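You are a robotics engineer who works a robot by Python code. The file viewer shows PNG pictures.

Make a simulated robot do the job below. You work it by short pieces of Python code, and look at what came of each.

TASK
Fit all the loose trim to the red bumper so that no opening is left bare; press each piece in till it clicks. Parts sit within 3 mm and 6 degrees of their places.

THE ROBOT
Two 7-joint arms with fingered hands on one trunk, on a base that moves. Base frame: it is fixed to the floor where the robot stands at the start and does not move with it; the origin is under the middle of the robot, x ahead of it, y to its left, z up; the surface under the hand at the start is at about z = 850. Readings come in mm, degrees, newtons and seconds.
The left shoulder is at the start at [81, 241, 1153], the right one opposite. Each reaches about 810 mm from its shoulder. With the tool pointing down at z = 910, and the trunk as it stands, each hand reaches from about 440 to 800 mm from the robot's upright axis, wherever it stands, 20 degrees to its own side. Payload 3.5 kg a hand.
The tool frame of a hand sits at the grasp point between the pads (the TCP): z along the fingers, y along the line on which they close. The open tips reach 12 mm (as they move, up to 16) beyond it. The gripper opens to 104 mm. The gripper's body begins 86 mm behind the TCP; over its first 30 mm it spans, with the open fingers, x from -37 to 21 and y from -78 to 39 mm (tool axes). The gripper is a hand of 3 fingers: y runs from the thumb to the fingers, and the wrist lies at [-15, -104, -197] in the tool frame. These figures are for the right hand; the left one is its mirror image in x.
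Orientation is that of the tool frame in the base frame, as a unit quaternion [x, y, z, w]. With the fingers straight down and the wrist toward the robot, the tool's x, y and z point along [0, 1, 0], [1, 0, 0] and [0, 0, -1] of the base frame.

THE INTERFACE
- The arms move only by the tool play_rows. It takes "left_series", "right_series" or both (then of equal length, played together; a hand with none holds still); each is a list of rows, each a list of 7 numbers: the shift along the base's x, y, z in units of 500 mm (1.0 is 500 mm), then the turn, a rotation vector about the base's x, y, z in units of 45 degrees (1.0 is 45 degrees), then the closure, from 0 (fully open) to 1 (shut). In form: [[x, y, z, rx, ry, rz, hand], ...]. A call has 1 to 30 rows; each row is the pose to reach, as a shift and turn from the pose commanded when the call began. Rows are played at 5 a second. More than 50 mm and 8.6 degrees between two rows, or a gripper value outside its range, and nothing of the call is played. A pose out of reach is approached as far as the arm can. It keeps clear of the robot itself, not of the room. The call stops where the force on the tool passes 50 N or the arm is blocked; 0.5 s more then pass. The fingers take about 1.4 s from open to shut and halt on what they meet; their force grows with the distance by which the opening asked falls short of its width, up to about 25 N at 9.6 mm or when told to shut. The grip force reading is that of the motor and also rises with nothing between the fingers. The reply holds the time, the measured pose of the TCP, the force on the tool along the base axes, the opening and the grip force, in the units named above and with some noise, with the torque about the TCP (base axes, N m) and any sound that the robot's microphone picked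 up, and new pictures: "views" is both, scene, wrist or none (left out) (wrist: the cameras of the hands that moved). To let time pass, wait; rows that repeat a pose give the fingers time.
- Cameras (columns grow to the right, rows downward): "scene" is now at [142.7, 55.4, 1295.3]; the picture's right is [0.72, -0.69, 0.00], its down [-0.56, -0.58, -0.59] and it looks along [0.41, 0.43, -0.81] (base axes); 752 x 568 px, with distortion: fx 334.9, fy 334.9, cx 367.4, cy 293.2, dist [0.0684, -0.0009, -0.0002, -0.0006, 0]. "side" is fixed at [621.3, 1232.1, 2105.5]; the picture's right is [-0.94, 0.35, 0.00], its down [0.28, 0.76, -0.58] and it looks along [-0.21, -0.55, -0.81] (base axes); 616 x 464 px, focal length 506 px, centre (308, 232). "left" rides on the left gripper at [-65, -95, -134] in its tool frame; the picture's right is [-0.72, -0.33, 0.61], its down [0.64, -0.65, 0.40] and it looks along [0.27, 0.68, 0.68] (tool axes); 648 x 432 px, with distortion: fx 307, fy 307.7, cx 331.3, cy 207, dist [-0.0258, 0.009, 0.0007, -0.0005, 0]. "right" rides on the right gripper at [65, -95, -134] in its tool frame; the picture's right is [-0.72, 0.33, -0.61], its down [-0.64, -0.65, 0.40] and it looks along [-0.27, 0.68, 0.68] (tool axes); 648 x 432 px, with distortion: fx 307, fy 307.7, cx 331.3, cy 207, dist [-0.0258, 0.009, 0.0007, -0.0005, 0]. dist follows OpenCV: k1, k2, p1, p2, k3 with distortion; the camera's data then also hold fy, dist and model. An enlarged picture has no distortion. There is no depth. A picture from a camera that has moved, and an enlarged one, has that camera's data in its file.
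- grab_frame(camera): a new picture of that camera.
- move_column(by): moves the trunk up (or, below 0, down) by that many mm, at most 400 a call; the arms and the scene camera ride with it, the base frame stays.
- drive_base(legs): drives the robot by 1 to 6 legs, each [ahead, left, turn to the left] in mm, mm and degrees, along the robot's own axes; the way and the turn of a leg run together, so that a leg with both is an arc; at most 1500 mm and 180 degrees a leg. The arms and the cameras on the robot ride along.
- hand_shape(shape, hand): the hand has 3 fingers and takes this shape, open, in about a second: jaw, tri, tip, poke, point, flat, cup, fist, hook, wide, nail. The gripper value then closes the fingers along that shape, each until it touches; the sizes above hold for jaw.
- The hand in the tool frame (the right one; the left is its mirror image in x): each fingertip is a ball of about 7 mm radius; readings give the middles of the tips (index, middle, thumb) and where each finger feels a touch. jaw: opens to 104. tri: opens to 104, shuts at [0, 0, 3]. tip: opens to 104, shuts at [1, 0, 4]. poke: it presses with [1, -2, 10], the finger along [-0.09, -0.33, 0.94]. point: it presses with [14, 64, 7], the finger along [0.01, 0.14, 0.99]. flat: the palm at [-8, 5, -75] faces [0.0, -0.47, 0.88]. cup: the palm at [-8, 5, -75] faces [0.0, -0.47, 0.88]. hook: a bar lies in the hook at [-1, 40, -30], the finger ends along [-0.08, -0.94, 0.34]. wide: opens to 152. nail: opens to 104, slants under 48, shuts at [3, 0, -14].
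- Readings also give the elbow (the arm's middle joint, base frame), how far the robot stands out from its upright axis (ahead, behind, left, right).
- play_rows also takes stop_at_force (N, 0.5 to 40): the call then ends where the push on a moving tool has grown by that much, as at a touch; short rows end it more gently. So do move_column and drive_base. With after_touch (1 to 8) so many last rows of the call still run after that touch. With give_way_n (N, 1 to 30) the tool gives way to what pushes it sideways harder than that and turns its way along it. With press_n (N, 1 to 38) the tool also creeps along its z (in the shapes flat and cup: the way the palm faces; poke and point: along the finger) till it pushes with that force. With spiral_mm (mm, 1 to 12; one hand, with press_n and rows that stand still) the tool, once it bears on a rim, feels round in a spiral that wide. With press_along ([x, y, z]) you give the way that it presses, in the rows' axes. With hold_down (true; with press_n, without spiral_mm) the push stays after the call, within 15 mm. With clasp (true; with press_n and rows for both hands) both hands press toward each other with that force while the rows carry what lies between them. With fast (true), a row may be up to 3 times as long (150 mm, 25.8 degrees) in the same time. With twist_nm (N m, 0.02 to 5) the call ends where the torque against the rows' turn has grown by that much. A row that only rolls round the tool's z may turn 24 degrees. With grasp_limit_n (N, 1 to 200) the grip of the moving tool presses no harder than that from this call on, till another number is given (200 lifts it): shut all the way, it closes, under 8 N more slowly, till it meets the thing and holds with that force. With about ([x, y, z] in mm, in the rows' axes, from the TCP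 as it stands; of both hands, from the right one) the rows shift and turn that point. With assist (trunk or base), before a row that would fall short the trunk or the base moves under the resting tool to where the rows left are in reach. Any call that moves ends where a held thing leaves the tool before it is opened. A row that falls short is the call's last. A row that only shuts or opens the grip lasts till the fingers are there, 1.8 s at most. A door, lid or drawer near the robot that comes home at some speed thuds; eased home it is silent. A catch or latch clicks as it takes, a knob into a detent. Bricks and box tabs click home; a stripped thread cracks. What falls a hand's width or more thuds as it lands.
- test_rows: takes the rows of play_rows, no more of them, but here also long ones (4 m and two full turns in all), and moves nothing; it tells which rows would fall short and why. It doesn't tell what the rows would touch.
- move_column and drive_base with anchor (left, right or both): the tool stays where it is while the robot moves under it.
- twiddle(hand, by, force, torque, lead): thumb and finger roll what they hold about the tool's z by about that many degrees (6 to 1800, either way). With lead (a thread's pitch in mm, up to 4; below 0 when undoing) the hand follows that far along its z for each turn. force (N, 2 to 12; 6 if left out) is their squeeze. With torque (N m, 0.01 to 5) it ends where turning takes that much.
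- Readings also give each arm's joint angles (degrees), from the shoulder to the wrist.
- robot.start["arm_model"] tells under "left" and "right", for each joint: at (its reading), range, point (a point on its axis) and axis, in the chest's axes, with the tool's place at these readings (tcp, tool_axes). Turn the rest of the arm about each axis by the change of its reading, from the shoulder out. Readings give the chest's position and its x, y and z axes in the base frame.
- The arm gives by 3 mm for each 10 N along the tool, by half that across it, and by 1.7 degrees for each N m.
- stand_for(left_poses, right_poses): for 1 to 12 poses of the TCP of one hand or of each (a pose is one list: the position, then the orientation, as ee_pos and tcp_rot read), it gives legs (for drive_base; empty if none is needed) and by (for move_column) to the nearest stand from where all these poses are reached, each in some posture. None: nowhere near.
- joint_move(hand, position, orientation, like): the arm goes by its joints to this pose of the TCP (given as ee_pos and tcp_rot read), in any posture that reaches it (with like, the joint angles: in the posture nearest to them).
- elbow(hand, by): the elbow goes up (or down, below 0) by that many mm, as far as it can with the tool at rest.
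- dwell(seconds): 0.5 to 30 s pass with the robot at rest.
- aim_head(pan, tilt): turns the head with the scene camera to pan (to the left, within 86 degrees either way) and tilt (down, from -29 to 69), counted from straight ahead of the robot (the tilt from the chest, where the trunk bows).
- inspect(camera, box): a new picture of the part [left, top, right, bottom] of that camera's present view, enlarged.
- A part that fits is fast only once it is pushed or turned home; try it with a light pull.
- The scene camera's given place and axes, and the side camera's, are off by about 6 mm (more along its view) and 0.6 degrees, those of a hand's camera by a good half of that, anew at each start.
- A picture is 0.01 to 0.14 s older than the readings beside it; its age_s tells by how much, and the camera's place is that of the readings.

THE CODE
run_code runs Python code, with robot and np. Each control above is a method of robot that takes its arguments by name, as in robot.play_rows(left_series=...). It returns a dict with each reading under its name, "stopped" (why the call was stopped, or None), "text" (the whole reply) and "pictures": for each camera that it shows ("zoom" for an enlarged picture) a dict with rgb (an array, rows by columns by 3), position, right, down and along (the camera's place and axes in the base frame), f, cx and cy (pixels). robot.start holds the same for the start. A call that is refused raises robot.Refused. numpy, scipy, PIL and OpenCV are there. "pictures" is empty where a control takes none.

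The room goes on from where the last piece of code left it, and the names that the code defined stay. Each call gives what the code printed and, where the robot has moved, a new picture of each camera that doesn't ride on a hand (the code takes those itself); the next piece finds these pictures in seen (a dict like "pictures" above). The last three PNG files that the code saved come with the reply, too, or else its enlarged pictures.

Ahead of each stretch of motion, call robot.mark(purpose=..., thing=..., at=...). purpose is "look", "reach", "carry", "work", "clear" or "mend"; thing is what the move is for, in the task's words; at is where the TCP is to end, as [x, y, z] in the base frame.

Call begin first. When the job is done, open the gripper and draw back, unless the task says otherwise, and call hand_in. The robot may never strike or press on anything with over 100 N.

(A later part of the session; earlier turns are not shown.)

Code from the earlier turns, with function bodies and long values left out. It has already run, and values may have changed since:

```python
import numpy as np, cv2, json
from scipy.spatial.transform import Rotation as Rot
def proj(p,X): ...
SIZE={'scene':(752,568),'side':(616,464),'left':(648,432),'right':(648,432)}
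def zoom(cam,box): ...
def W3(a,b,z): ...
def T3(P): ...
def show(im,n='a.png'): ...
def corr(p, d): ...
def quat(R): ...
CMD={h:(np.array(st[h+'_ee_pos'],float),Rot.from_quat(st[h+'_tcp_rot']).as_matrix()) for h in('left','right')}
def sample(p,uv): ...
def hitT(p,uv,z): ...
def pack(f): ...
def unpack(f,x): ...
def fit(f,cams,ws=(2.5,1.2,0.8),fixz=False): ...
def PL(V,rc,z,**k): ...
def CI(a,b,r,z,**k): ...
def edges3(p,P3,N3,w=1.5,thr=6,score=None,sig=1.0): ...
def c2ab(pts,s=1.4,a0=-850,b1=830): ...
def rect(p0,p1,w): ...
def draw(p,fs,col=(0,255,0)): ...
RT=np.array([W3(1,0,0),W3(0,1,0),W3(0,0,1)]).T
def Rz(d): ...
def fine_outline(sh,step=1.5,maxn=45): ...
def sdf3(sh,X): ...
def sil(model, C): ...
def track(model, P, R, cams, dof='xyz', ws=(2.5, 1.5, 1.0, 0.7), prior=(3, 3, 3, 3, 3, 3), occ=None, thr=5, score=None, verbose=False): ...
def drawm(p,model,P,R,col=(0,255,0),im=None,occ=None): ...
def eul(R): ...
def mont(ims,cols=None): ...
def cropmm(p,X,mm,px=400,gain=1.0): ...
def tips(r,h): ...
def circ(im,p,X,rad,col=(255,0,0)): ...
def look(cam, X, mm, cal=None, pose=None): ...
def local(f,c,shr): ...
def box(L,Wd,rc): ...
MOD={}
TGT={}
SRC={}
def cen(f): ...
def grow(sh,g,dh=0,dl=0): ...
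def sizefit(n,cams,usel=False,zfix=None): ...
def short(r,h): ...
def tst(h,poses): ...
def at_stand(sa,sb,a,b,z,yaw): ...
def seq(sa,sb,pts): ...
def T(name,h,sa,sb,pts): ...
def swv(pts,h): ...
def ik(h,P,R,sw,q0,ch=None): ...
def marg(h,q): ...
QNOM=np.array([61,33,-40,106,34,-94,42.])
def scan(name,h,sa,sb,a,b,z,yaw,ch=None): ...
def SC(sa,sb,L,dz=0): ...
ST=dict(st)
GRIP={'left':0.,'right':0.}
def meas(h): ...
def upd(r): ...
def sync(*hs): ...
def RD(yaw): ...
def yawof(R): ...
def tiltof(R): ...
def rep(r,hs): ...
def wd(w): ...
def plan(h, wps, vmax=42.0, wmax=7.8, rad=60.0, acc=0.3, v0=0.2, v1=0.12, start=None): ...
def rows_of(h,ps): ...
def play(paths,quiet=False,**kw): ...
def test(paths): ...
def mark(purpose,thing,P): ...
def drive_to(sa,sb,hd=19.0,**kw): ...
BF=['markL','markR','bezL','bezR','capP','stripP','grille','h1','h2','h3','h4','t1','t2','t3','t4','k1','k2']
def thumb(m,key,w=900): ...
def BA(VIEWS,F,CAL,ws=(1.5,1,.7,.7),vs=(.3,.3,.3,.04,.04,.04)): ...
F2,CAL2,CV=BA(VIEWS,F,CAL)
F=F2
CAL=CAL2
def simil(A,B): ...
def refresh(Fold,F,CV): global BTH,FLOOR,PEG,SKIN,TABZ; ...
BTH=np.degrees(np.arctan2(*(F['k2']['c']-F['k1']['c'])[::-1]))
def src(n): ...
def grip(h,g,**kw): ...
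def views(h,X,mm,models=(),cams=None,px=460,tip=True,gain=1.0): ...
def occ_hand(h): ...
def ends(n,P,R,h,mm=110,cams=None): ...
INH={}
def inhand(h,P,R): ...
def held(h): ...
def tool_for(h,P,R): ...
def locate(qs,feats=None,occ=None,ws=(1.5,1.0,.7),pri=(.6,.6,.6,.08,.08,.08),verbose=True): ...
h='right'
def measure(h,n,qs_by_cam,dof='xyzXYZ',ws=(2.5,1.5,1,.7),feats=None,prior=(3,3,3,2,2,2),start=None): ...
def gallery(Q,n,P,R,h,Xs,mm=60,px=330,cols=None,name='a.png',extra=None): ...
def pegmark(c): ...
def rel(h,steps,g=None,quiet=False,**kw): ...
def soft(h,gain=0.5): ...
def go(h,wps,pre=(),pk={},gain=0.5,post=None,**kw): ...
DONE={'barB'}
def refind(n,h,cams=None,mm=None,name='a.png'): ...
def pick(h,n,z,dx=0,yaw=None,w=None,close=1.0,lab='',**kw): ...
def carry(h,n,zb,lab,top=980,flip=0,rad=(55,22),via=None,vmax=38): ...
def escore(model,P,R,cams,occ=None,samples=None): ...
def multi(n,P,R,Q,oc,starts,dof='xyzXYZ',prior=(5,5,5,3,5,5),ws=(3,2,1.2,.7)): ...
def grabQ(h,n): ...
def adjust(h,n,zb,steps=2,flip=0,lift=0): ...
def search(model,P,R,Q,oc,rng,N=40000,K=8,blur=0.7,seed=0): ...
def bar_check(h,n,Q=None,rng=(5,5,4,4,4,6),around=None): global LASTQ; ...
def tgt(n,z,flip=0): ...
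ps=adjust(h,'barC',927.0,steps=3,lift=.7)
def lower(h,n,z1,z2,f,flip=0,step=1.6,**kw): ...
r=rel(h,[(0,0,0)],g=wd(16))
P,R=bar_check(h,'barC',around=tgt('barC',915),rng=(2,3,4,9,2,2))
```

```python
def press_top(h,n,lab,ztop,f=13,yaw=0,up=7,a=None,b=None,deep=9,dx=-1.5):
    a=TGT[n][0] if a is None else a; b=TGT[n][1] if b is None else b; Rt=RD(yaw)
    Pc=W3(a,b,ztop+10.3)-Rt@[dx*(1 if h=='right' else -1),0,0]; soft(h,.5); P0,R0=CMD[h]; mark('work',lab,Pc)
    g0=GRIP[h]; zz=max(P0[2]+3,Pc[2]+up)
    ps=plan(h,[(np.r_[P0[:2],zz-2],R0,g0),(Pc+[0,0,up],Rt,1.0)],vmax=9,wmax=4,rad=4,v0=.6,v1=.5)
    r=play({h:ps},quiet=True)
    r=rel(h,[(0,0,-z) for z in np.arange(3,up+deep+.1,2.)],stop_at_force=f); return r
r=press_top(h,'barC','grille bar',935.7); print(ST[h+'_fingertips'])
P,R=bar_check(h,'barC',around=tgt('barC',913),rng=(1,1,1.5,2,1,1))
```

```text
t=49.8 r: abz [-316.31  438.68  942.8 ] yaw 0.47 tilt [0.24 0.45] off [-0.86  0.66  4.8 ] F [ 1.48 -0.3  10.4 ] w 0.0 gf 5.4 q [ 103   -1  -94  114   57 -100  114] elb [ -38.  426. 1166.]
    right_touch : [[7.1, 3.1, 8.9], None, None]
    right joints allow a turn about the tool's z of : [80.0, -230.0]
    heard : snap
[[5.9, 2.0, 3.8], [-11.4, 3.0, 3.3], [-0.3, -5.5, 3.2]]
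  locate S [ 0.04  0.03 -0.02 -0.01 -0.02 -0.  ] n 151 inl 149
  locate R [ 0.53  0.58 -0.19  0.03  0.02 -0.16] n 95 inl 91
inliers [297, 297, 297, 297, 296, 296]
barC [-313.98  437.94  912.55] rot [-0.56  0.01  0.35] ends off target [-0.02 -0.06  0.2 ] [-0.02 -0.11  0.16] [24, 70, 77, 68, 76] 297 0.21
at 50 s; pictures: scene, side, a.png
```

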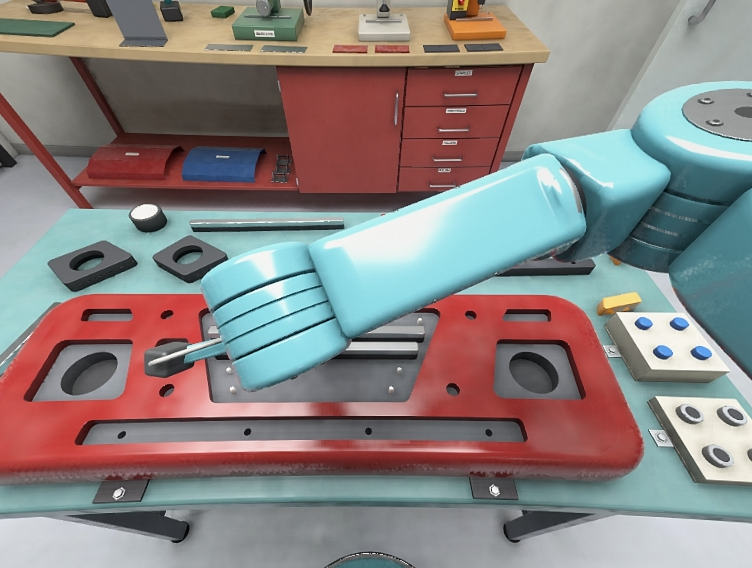

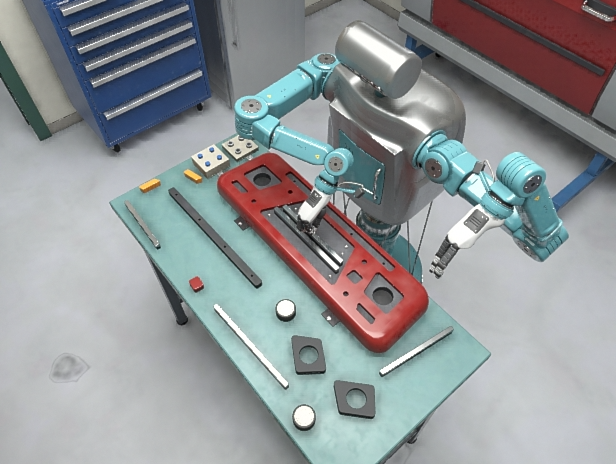

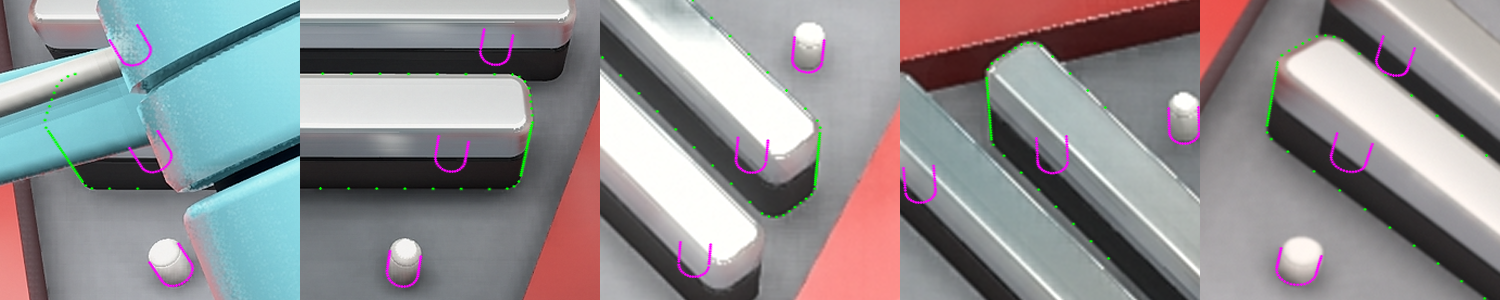

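```python
DONE.add('barC')
X,th=src('mk2'); mark('clear','grille bar',W3(X[0],X[1],930))
P0=CMD[h][0]
r=go(h,[(P0+[0,0,55],None,None),(W3(150,660,985),RD(th+15),wd(40)),(W3(X[0],X[1],930),RD(th),None)],pk=dict(rad=[30,60]),gain=0)
h='left'; X,th=src('barD'); Pt=W3(X[0],X[1]-8,985)
mark('reach','grille bar',Pt)
q,e,el=ik('left',Pt,RD(th),62,QNOM); print(q,e,T3(el))
r=upd(robot.joint_move(hand='left',position=[float(v) for v in Pt],orientation=quat(RD(th)),like=[float(v) for v in q])); CMD[h]=(Pt,RD(th)); rep(r,['left'])
```

```text
t=54.0 r: abz [205.78 695.6  931.6 ] yaw -91.39 tilt [-0.25 -0.07] off [-0.32  0.16  1.6 ] F [-0.13 -0.38  0.4 ] w 39.3 gf 0.0 q [ 102   29 -105   39   66  -91  103] elb [ 118.  408. 1153.]
    right joints allow a turn about the tool's z of : [0.0, -130.0]
[ 88.47  23.21 -58.65  61.39  46.54 -76.5   33.58] 2.539043197617183e-12 [-579.37  408.23 1109.18]
t=57.3 l: abz [-452.73  756.93  985.6 ] yaw 2.92 tilt [-0.14  0.18] off [-0.45  0.33  0.6 ] F [-0.69  0.13 -0.1 ] w 103.8 gf 0.1 q [ 87  22 -55  61  44 -78  32] elb [-574.  410. 1104.]
at 57 s; pictures: scene, side
```

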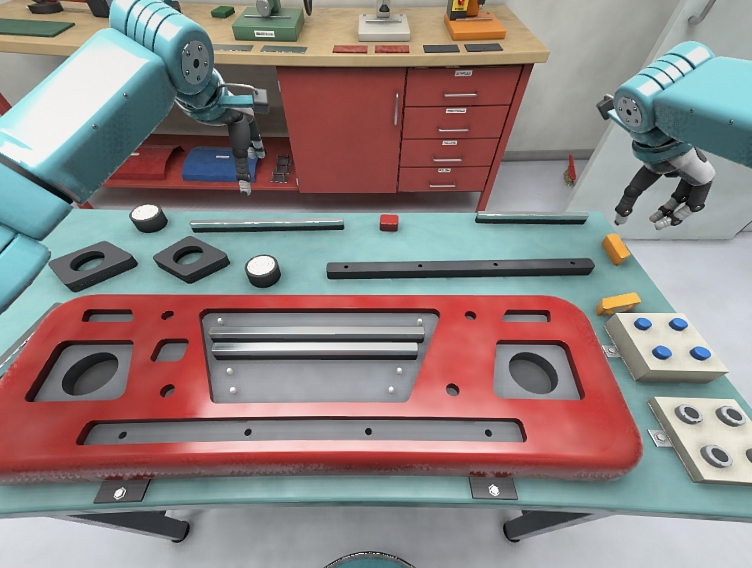

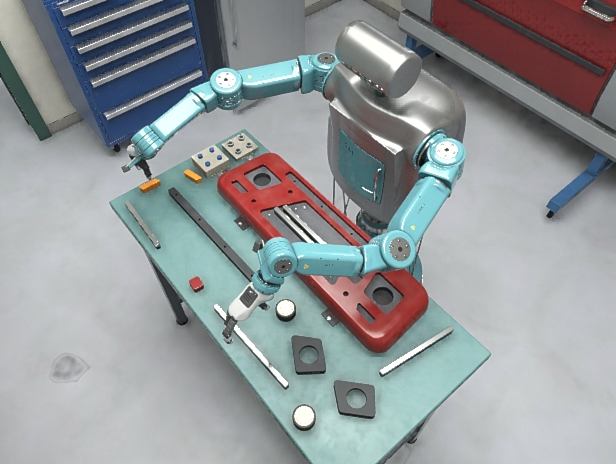

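```python
Pt,Rt=meas('right'); q=look('scene',Pt+[0,0,25],130)
ys=np.arange(-70,70,.2); zs=np.arange(-90,20,.2); Y,Z=np.meshgrid(ys,zs)
uv=proj(q,Pt+np.stack([0*Y,Y,Z],-1)@Rt.T).astype(np.float32); im=cv2.remap(q['rgb'],uv[...,0],uv[...,1],cv2.INTER_CUBIC)
for y in range(-60,70,10):
    cv2.putText(im,str(y),(int((y+70)*5)-8,12),0,.35,(255,255,0))
    for z in range(-80,20,10): cv2.drawMarker(im,(int((y+70)*5),int((z+90)*5)),(255,255,0),0,5); cv2.putText(im,str(z),(0,int((z+90)*5)),0,.35,(255,255,0))
show(im,'b.png'); print(ST['right_fingertips'],Rt.T@(q['position']-Pt))
SRC['barD']=refind('barD','left')
```

```text
[[6.6, 27.5, 5.2], [-10.9, 27.8, 3.5], [0.6, -28.3, 2.9]] [-489.29 -438.34 -371.54]
refind barD [-452.27  764.79  852.5 ] 2.93 {'n': [82, 82, 85, 68], 'inl': 303, 'err': 0.18, 'moved': array([ 0.01,  0.18,  0.  ,  0.  ,  0.  , -0.04])}
at 57 s; pictures: b.png, a.png
```

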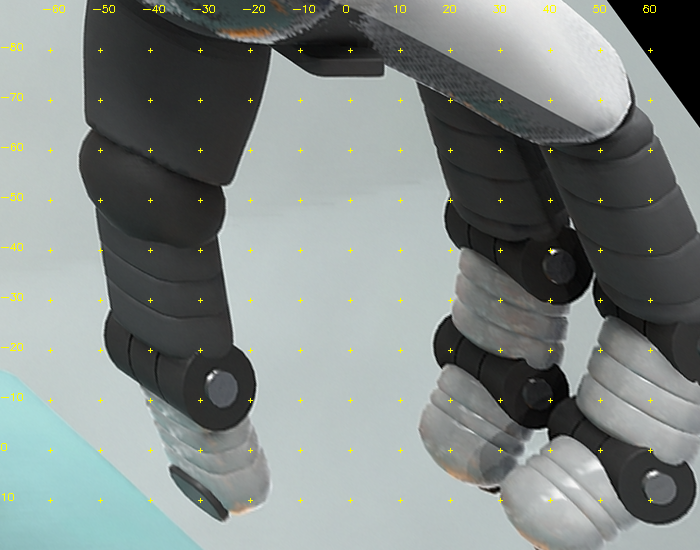

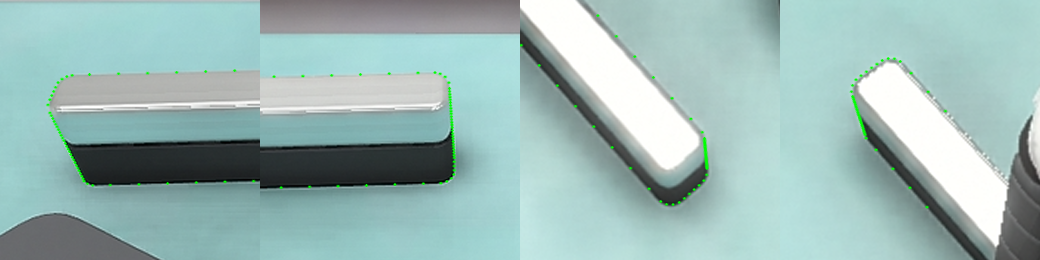

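```python
def pick(h,n,z,dx=0,yaw=None,w=None,lab='',lim=10,via=(),vmax=25):
    X,th=src(n); Rt=RD(th if yaw is None else yaw); Pt=W3(X[0],X[1],z)-Rt@[dx,0,0]
    mark('reach',lab,Pt)
    r=go(h,list(via)+[(Pt,Rt,None if w is None else wd(w))],pk=dict(vmax=vmax,v0=.3,v1=.15,rad=25),quiet=True)
    if r is None or r['stopped']: print('stopped',r and r['stopped']); return False
    r=grip(h,1.0,grasp_limit_n=lim); p,r_=SRC[n]; Pt,Rt=CMD[h]; INH[h]=(Rt.T@(p-Pt),Rt.T@r_); return ST[h+'_grip_width']>4
X,th=src('barD')
ok=pick(h,'barD',874.2,w=26,lab='grille bar',via=[(W3(X[0],X[1],915),RD(th),wd(32))],vmax=20)
if ok:
    ROLL=-7; r=carry(h,'barD',936,'grille bar',top=985); print(ST[h+'_fingertips'])
    if r: P,R=bar_check(h,'barD')
```

```text
t=60.9 l: abz [-452.02  764.83  874.  ] yaw 2.92 tilt [-0.23  0.11] off [ 0.25  0.05 -0.2 ] F [-0.01 -0.63  1.1 ] w 9.6 gf 9.3 q [ 78  20 -58  55  40 -64  33] elb [-563.  399. 1057.]
    left_mean force : [-0.05, -0.04, 0.52]
    left_touch : [[-6.1, 5.7, 4.2], [11.3, 6.1, 2.6], [0.5, -8.4, 3.0]]
    right_mean force : [-0.18, 0.17, 0.19]
    left joints allow a turn about the tool's z of : [40.0, -50.0]
tips [[-6.4, 11.4, 3.3], [10.8, 11.2, 3.7], [-0.6, -12.9, 3.2]]
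t=64.2 l: abz [-315.39  490.19  956.6 ] yaw 0.25 tilt [-7.06  0.02] off [-1.08 -0.47 -0.94] F [ 0.12 -0.25 -0.9 ] w 9.0 gf 9.9 q [  89   29  -76  124   56 -103   87] elb [-601.  401. 1106.]
    left_touch : [[-6.6, 5.2, 3.8], [10.5, 6.1, 2.8], [-0.1, -8.5, 2.9]]
    left joints allow a turn about the tool's z of : [230.0, -130.0]
[[-7.4, 10.1, 3.9], [11.1, 11.5, 3.8], [-0.6, -12.9, 3.2]]
  locate S [-0.06  0.04 -0.01 -0.   -0.01 -0.  ] n 159 inl 151
  locate L [ 0.07 -0.05 -1.05  0.    0.01 -0.  ] n 17 inl 16
inliers [285, 285, 285, 284, 284, 187]
barD [-314.79  486.09  936.18] rot [-8.49 -0.11 -1.47] ends off target [-0.45  2.49 23.54] [-0.53 -6.34 24.09] [69, 69, 56, 60, 72] 285 0.24
at 64 s; pictures: scene, side, a.png
```

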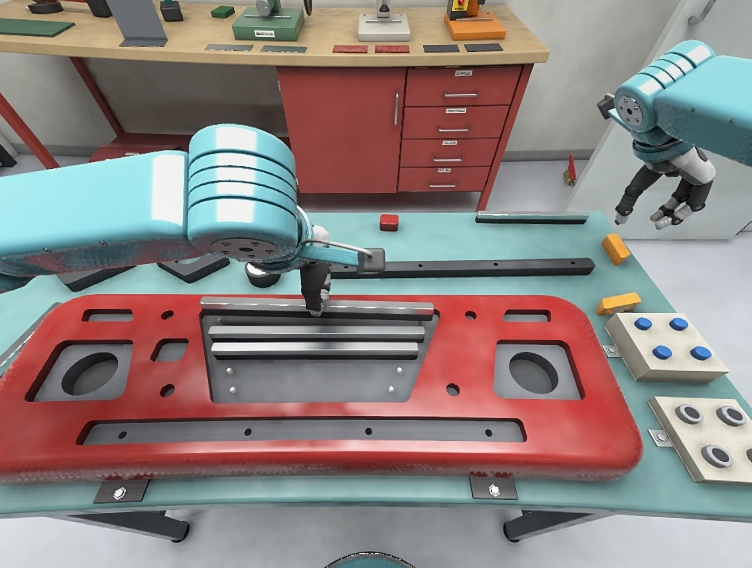

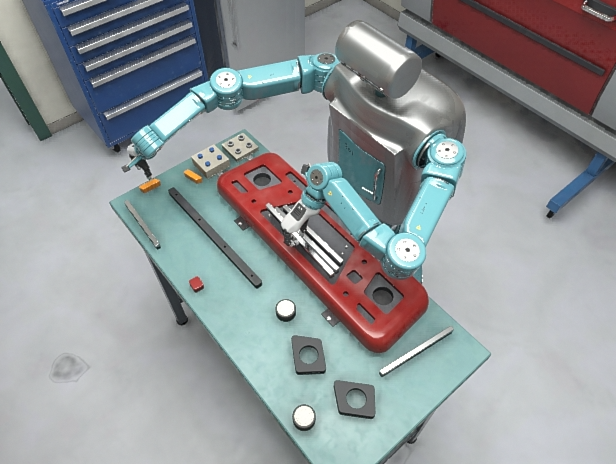

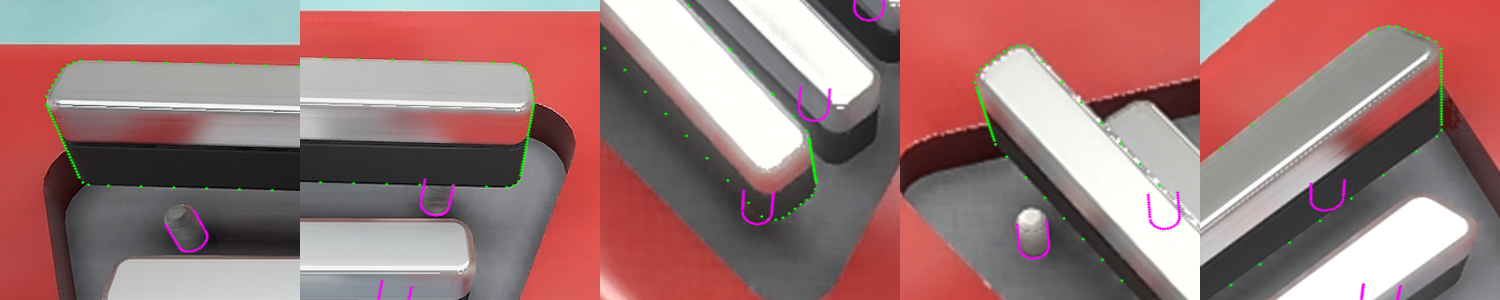

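```python
ps=adjust(h,'barD',926.8,steps=4); mark('carry','grille bar',ps[-1][0]); r=play({h:ps}); print(ST[h+'_fingertips'])
P,R=bar_check(h,'barD',rng=(3,3,3,3,3,3))
```

```text
t=65.5 l: abz [-313.61  491.69  947.2 ] yaw 2.21 tilt [-5.62 -0.32] off [ 1.38  0.13 -0.12] F [ 0.1   0.28 -1.1 ] w 9.0 gf 10.1 q [  88   28  -77  124   53 -103   89] elb [-601.  398. 1097.]
    left_touch : [[-5.5, 4.7, 3.7], [11.3, 6.2, 3.9], [-0.2, -8.1, 3.5]]
    left joints allow a turn about the tool's z of : [240.0, -120.0]
[[-7.4, 10.1, 3.9], [11.1, 11.5, 3.8], [-0.6, -12.9, 3.2]]
  locate S [-0.04  0.03  0.06 -0.01 -0.01  0.  ] n 149 inl 148
  locate L [ 0.03 -0.05 -0.05  0.    0.42 -0.  ] n 16 inl 15
inliers [313, 313, 313, 312, 312, 312]
barD [-313.06  487.78  926.77] rot [-6.49 -0.28  0.26] ends off target [ 1.24  0.01 13.73] [ 1.24 -0.48 15.08] [68, 69, 64, 58, 61] 313 0.19
at 65 s; pictures: scene, side, a.png
```

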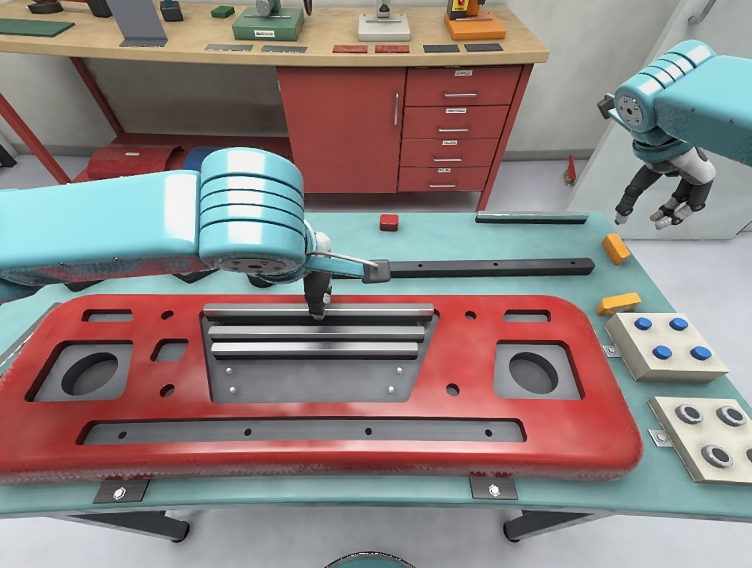

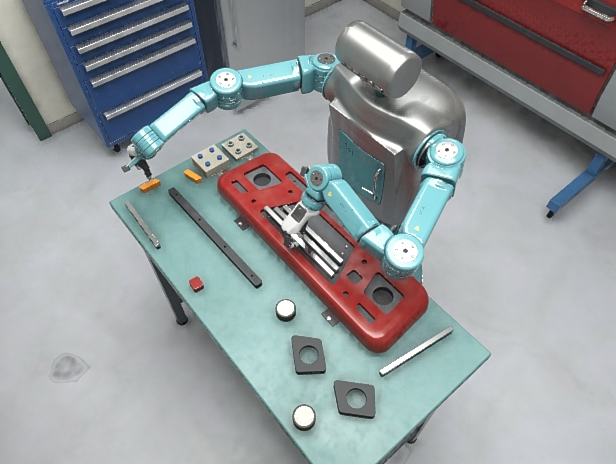

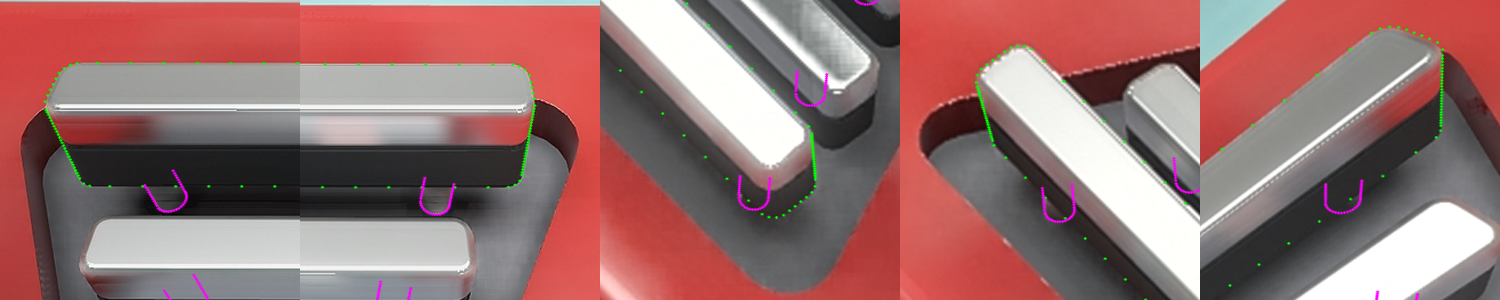

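```python
mark('work','grille bar',tool_for(h,*tgt('barD',919))[0])
r=lower(h,'barD',925.8,918.8,3,step=1.4); print(ST[h+'_fingertips'])
P,R=bar_check(h,'barD',around=tgt('barD',920),rng=(3,4,3,3,3,4))
```

```text
STOPPED: stopped in row 7 (left hand): the force on the tool changed by as much as was asked; the commanded pose now lies on the row's line, as far along as the tool got
t=67.5 l: abz [-315.27  493.    943.3 ] yaw 2.39 tilt [-5.98 -0.03] off [0. 0. 0.] F [-0.51  0.07  0.6 ] w 9.1 gf 9.2 q [  88   28  -77  124   53 -103   89] elb [-600.  397. 1097.]
    left_touch : [[-7.0, 5.8, 4.2], [11.4, 6.5, 2.6], [-1.2, -7.7, 3.0]]
    left joints allow a turn about the tool's z of : [240.0, -120.0]
    stopped in row 7 (left hand) : the force on the tool changed by as much as was asked; the commanded pose now lies on the row's line, as far along as the tool got
[[-7.4, 10.1, 3.9], [10.7, 10.7, 2.6], [-0.8, -14.0, 2.9]]
  locate S [-0.06  0.02  0.03 -0.01 -0.   -0.  ] n 148 inl 148
  locate L [ 2.03 -0.17 -0.11  0.01  0.01 -0.  ] n 15 inl 14
inliers [322, 319, 318, 318, 318, 145]
barD [-314.01  488.55  922.43] rot [-6.47  0.22  1.78] ends off target [ 0.35 -2.87 10.58] [0.22 3.94 9.54] [61, 67, 76, 64, 62] 322 0.22
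at 67 s; pictures: scene, side, a.png
```

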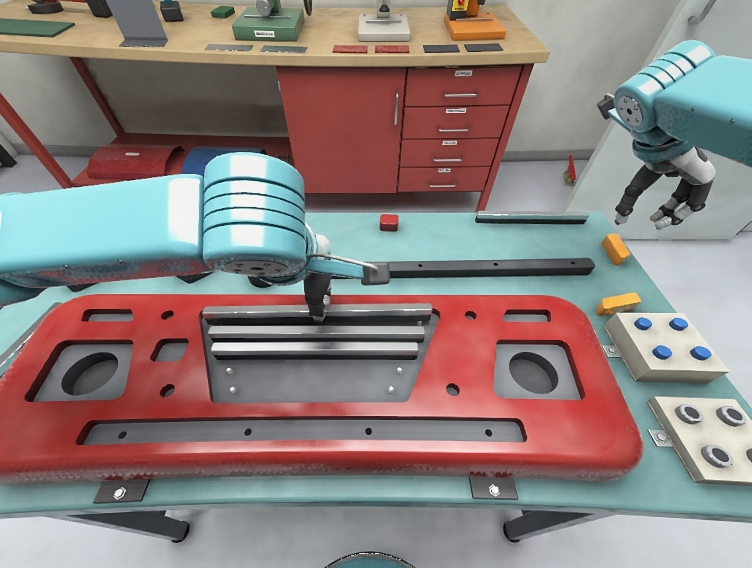

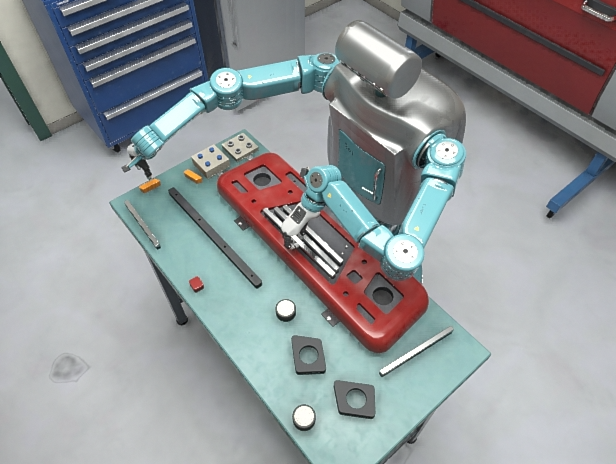

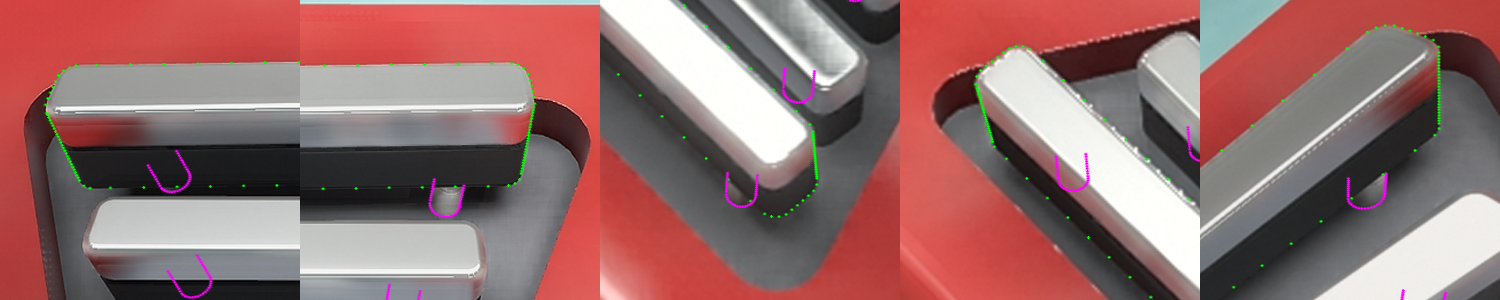

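```python
ps=adjust(h,'barD',923.9,steps=3,lift=.8); mark('mend','grille bar',ps[-1][0]); r=play({h:ps}); print(ST[h+'_fingertips'])
P,R=bar_check(h,'barD',rng=(2,3,2,2,2,2))
```

```text
t=68.2 l: abz [-315.09  491.99  944.9 ] yaw 1.25 tilt [-6.47  0.11] off [ 0.43 -0.7   0.18] F [ 0.36  0.72 -1.5 ] w 9.1 gf 9.8 q [  88   29  -77  124   54 -103   88] elb [-601.  400. 1098.]
    left_touch : [[-7.5, 5.8, 3.9], [10.9, 6.4, 3.1], [-1.8, -8.2, 3.1]]
    left joints allow a turn about the tool's z of : [240.0, -120.0]
[[-7.4, 10.1, 3.9], [10.7, 10.7, 2.6], [-0.8, -14.0, 2.9]]
  locate S [ 0.03  0.09  0.01 -0.   -0.01  0.  ] n 146 inl 146
  locate L [ 0.19  0.5  -0.06 -0.    0.01  0.01] n 16 inl 15
inliers [294, 294, 294, 294, 294, 293]
barD [-315.08  488.01  923.83] rot [-6.81  0.52  1.14] ends off target [-0.75 -1.87 12.71] [-0.81  1.86 10.21] [55, 67, 71, 62, 59] 294 0.23
at 68 s; pictures: scene, side, a.png
```

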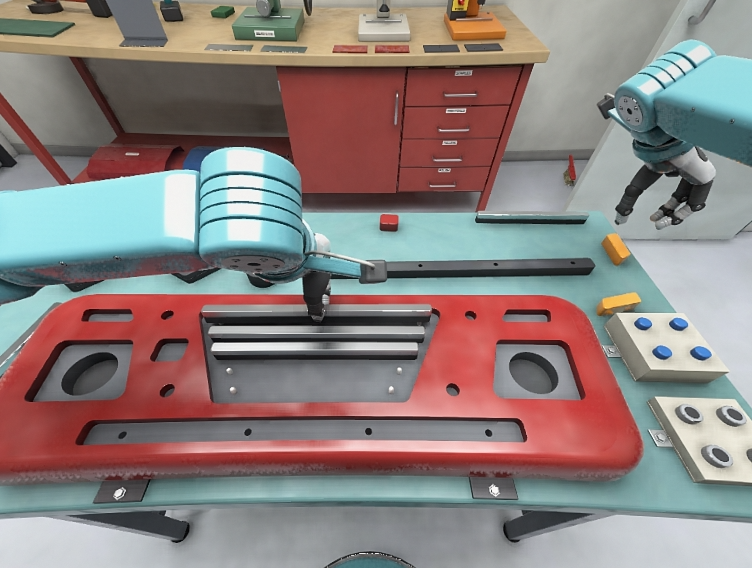

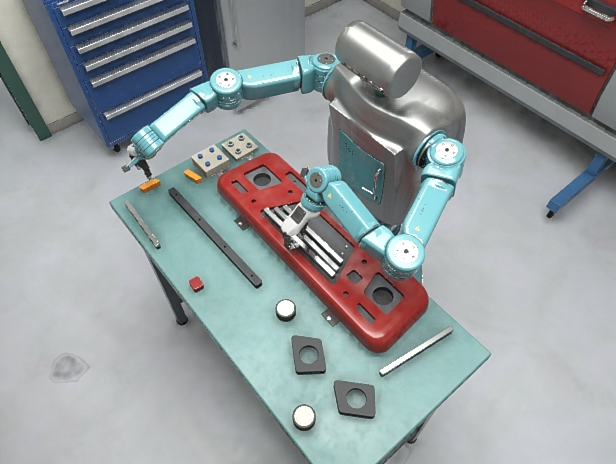

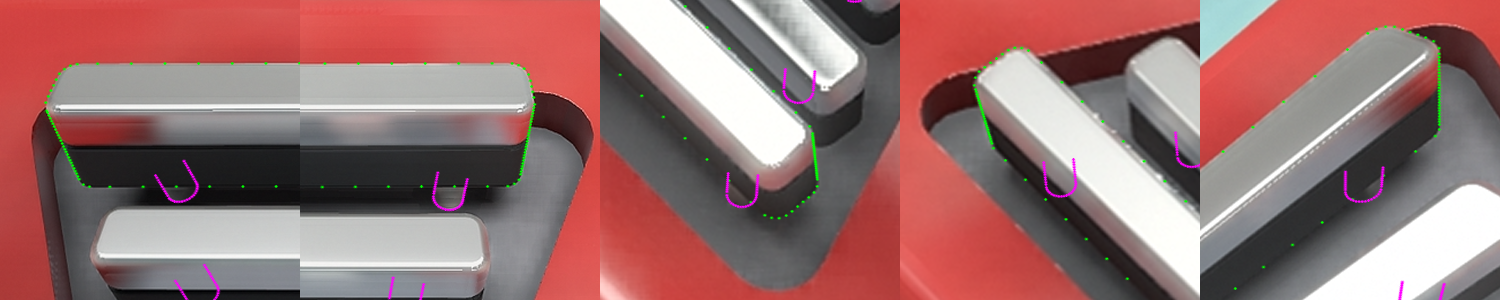

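```python
ps=adjust(h,'barD',923.6,steps=3,lift=.5,flip=-0.1); mark('mend','grille bar',ps[-1][0]); r=play({h:ps}); print(ST[h+'_fingertips'])
P,R=bar_check(h,'barD',rng=(2,3,2,2,2,2))
```

```text
t=68.9 l: abz [-314.49  491.57  944.7 ] yaw 0.23 tilt [-6.54 -0.32] off [-0.05 -0.49  0.04] F [-0.13 -0.06 -1.2 ] w 8.6 gf 9.8 q [  88   29  -77  124   54 -102   87] elb [-606.  397. 1101.]
    left_touch : [[-7.2, 6.2, 3.3], [10.8, 6.0, 4.0], [0.6, -8.3, 2.9]]
    left joints allow a turn about the tool's z of : [230.0, -130.0]
[[-7.4, 10.1, 3.9], [11.3, 11.0, 3.6], [-0.3, -12.7, 2.5]]
  locate S [-0.01  0.04  0.04 -0.    0.    0.  ] n 152 inl 152
  locate L [ 2.33  0.63  0.05 -0.01  0.   -0.03] n 32 inl 24
inliers [293, 292, 292, 292, 291, 145]
barD [-314.28  488.31  923.55] rot [-6.73 -0.66 -1.17] ends off target [0.06 3.98 9.59] [-0.01 -3.39 12.77] [60, 69, 77, 62, 58] 293 0.33
at 69 s; pictures: scene, side, a.png
```

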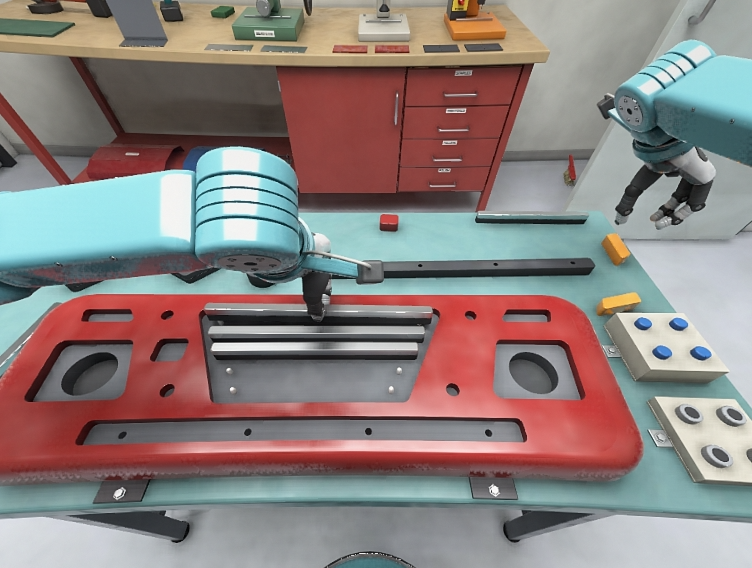

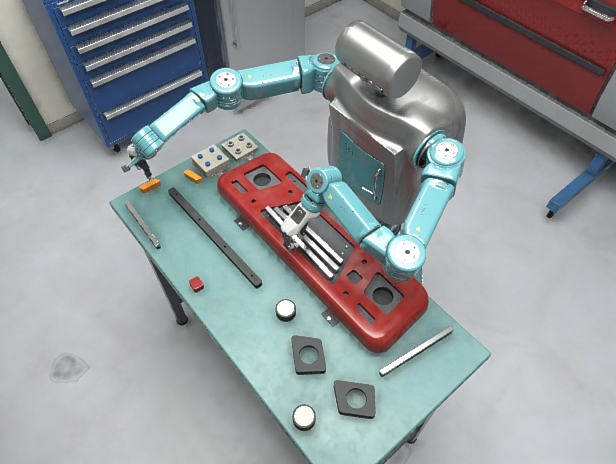

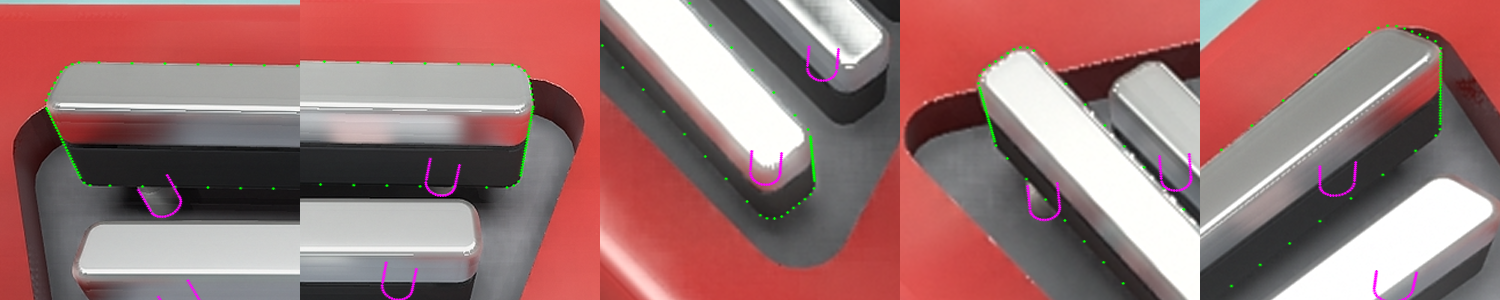

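```python
PITCH=0
def tgt(n,z,flip=0): return W3(TGT[n][0],TGT[n][1],z),RT@Rz(BTH)@Rot.from_euler('y',PITCH,degrees=True).as_matrix()@Rot.from_euler('x',ROLL,degrees=True).as_matrix()@Rz(flip)
PITCH=-1.1
ps=adjust(h,'barD',927.0,steps=4,lift=.8,flip=0.3); mark('mend','grille bar',ps[-1][0]); r=play({h:ps}); print(ST[h+'_fingertips'])
P,R=bar_check(h,'barD',rng=(2,3,2,2,2,2)); print('in-hand yaw',eul(R)[2]-yawof(meas(h)[1]),INH[h][0])
```

```text
t=70.0 l: abz [-314.36  491.95  947.5 ] yaw 1.60 tilt [-6.96 -0.99] off [ 0.41  0.58 -0.63] F [-0.26 -0.44 -0.6 ] w 8.6 gf 10.1 q [  88   29  -76  124   55 -102   88] elb [-607.  398. 1100.]
    left_touch : [[-6.9, 5.5, 3.7], [10.9, 6.2, 3.9], [-0.6, -7.2, 3.1]]
    left joints allow a turn about the tool's z of : [240.0, -120.0]
[[-7.4, 10.1, 3.9], [10.9, 12.2, 3.8], [-0.3, -12.7, 2.5]]
  locate S [ 0.04  0.09 -0.06 -0.   -0.01 -0.  ] n 158 inl 149
  locate L [ 0.12  0.04 -1.06  0.    0.01  0.  ] n 15 inl 14
inliers [253, 253, 252, 252, 252, 252]
barD [-313.88  487.93  926.76] rot [-7.28 -1.49  0.34] ends off target [ 0.44 -0.03 13.44] [ 0.39 -0.13 15.34] [57, 69, 71, 57, 33] 253 0.28
in-hand yaw -1.2584601274566212 [-0.08 -1.48 21.08]
at 70 s; pictures: scene, side, a.png
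```

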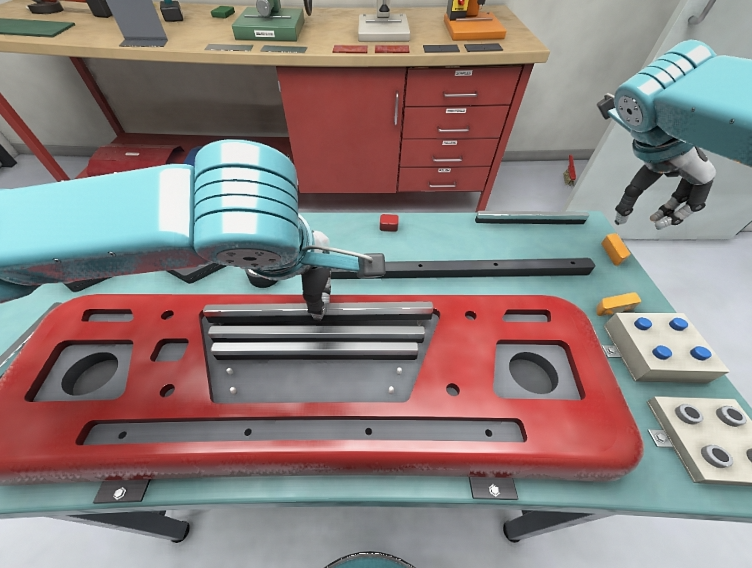

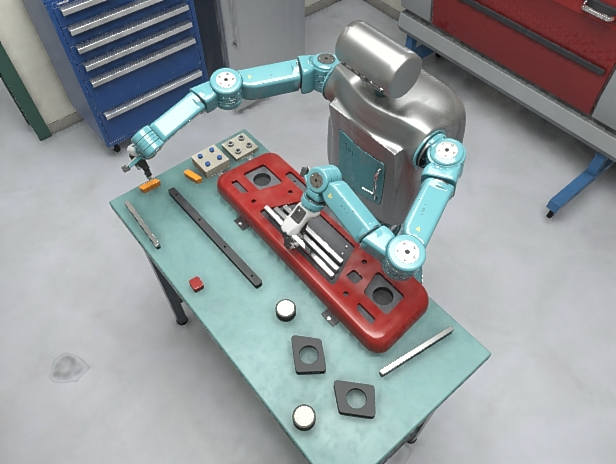

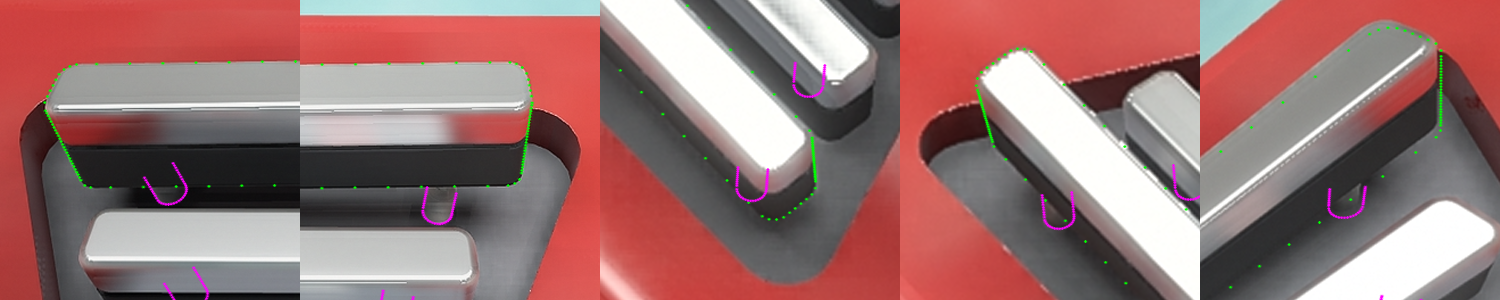

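```python
def bar_check(h,n,Q=None,rng=(5,5,4,4,4,6),around=None,usehand=True):
    global LASTQ
    Q=Q or grabQ(h,n); LASTQ=Q; P,R=around or held(h); oc=occ_hand(h); Qu=Q if usehand else Q[:4]
    P,R,info=multi(n,P,R,Qu,oc,[np.zeros(6)]+search(MOD[n],P,R,Qu,oc,rng,K=5),ws=(1.5,1,.7),prior=(3,3,3,2,3,3)); INH[h]=inhand(h,P,R)
    L=MOD[n][0]['V'][1,0]-14; e=[T3(P+R@[s_*L,0,0]) for s_ in(-1,1)]; e0=[TGT[n]+Rz(BTH)@[s_*L,0,0] for s_ in(-1,1)]
    if abs(eul(R)[2])>90: e=e[::-1]
    print(n,T3(P),'rot',eul(R),'ends off target',e[0]-e0[0],e[1]-e0[1],info['n'],info['inl'],info['err'])
    Xs=[P+R@[s_*L,0,3] for s_ in(-1,1)]; gallery(Q,n,P,R,h,Xs+Xs+[Xs[0 if h=='right' else 1]],cols=5,px=300,extra=pegmark); return P,R
def handQ(h,X,mm):
    # close picture plus wider ones, located together on the bumper's outlines
    p=robot.grab_frame(camera=h)['pictures'][h]; qs=[look(h,X,mm,pose=p)]; W,H=SIZE[h]
    for bx in ([[0,60,330,280],[0,212,330,432]] if h=='right' else [[318,60,648,280],[318,212,648,432]]):
        z=zoom(h,bx); z={k:(np.array(v) if isinstance(v,list) else v) for k,v in z.items()}; q=corr(z,CAL[qs[0]['key']]); q['key']=qs[0]['key']; qs.append(q)
    return locate(qs,feats=[f for f in BF if f not in HID],occ=occ_hand(h),ws=(3,2,1.2,.7),pri=(1.2,1.2,1.2,.2,.2,.2))
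HID=set()
def grabQ(h,n):
    P,R=held(h); qe=ends(n,P,R,h,mm=120); L=MOD[n][0]['V'][1,0]-14; Xs=[P+R@[s_*L,0,3] for s_ in(-1,1)]; oc=occ_hand(h)
    Xs.sort(key=lambda X:T3(X)[0])
    return locate(qe[:2],occ=oc)+[dict(q,**{k:CV[1][k] for k in('position','right','down','along')}) for q in qe[2:]]+handQ(h,Xs[0 if h=='right' else 1],130)[:1]
P,R=bar_check(h,'barD',Q=LASTQ,rng=(2,3,2,2,2,2),usehand=False)
P,R=bar_check(h,'barD',rng=(2,3,2,2,2,2))
```

```text
inliers [249, 249, 249, 249, 248, 248]
barD [-313.88  487.89  926.8 ] rot [-7.28 -1.51  0.32] ends off target [ 0.47 -0.04 10.81] [ 0.37 -0.22 18.07] [57, 69, 70, 57] 249 0.21
  locate S [-0.04  0.04 -0.02 -0.01 -0.   -0.  ] n 162 inl 151
  locate L [ 1.35  0.34 -0.1   0.01  0.03  0.06] n 24 inl 23
inliers [271, 271, 271, 271, 271, 271]
barD [-313.89  487.95  926.76] rot [-7.37 -1.5   0.35] ends off target [ 0.45 -0.04 10.78] [ 0.36 -0.08 18.  ] [59, 69, 69, 56, 60] 271 0.31
at 70 s; pictures: a.png
```

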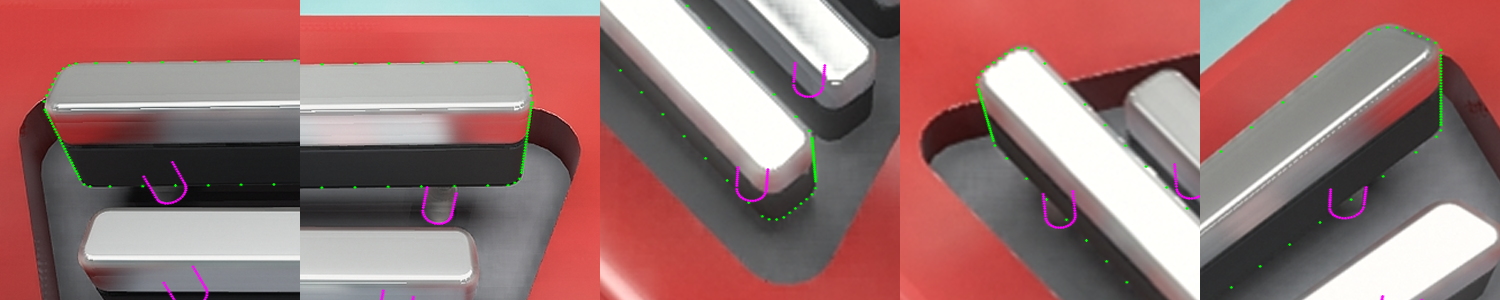

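```python
mark('work','grille bar',CMD[h][0]-[0,0,4])
r=rel(h,[(-.3,0,-1),(-.3,0,-2.2),(-.3,0,-3.4),(-.3,0,-4.2)],stop_at_force=3); print(ST[h+'_fingertips'])
P,R=bar_check(h,'barD',rng=(2,3,2,2,2,2))
pl=robot.grab_frame(camera='left')['pictures']['left']; pl2=robot.grab_frame(camera='left')['pictures']['left']; print(pl['position'],pl2['position'],LASTQ[4]['raw']['position'])
show(draw(corr(pl,CAL['L']),[F[n] for n in BF]),'b.png')
```

```text
t=71.3 l: abz [-315.1   491.36  944.4 ] yaw 1.85 tilt [-6.8  -1.03] off [-0.03 -0.02  0.47] F [-0.19  0.07 -0.5 ] w 8.6 gf 10.5 q [  87   29  -76  124   54 -102   88] elb [-604.  398. 1096.]
    left_touch : [[-7.6, 6.1, 4.0], [10.8, 5.5, 3.7], [0.1, -8.5, 2.9]]
    left joints allow a turn about the tool's z of : [240.0, -120.0]
[[-7.4, 10.1, 3.9], [10.9, 12.2, 3.8], [-0.3, -12.7, 2.5]]
  locate S [-0.03 -0.01  0.02 -0.   -0.   -0.  ] n 158 inl 158
  locate L [ 2.01  1.26 -0.16 -0.05  0.01  0.8 ] n 65 inl 57
inliers [254, 253, 219, 215, 214, 203]
barD [-314.36  487.49  923.05] rot [-6.96 -1.57  0.28] ends off target [-0.01 -0.34  6.9 ] [-0.11 -0.71 14.47] [61, 69, 77, 62, 16] 254 0.23
[ 311.5  371.6 1090. ] [ 311.5  371.6 1090. ] [ 311.5  371.6 1090. ]
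at 71 s; pictures: scene, side, a.png, b.png
```

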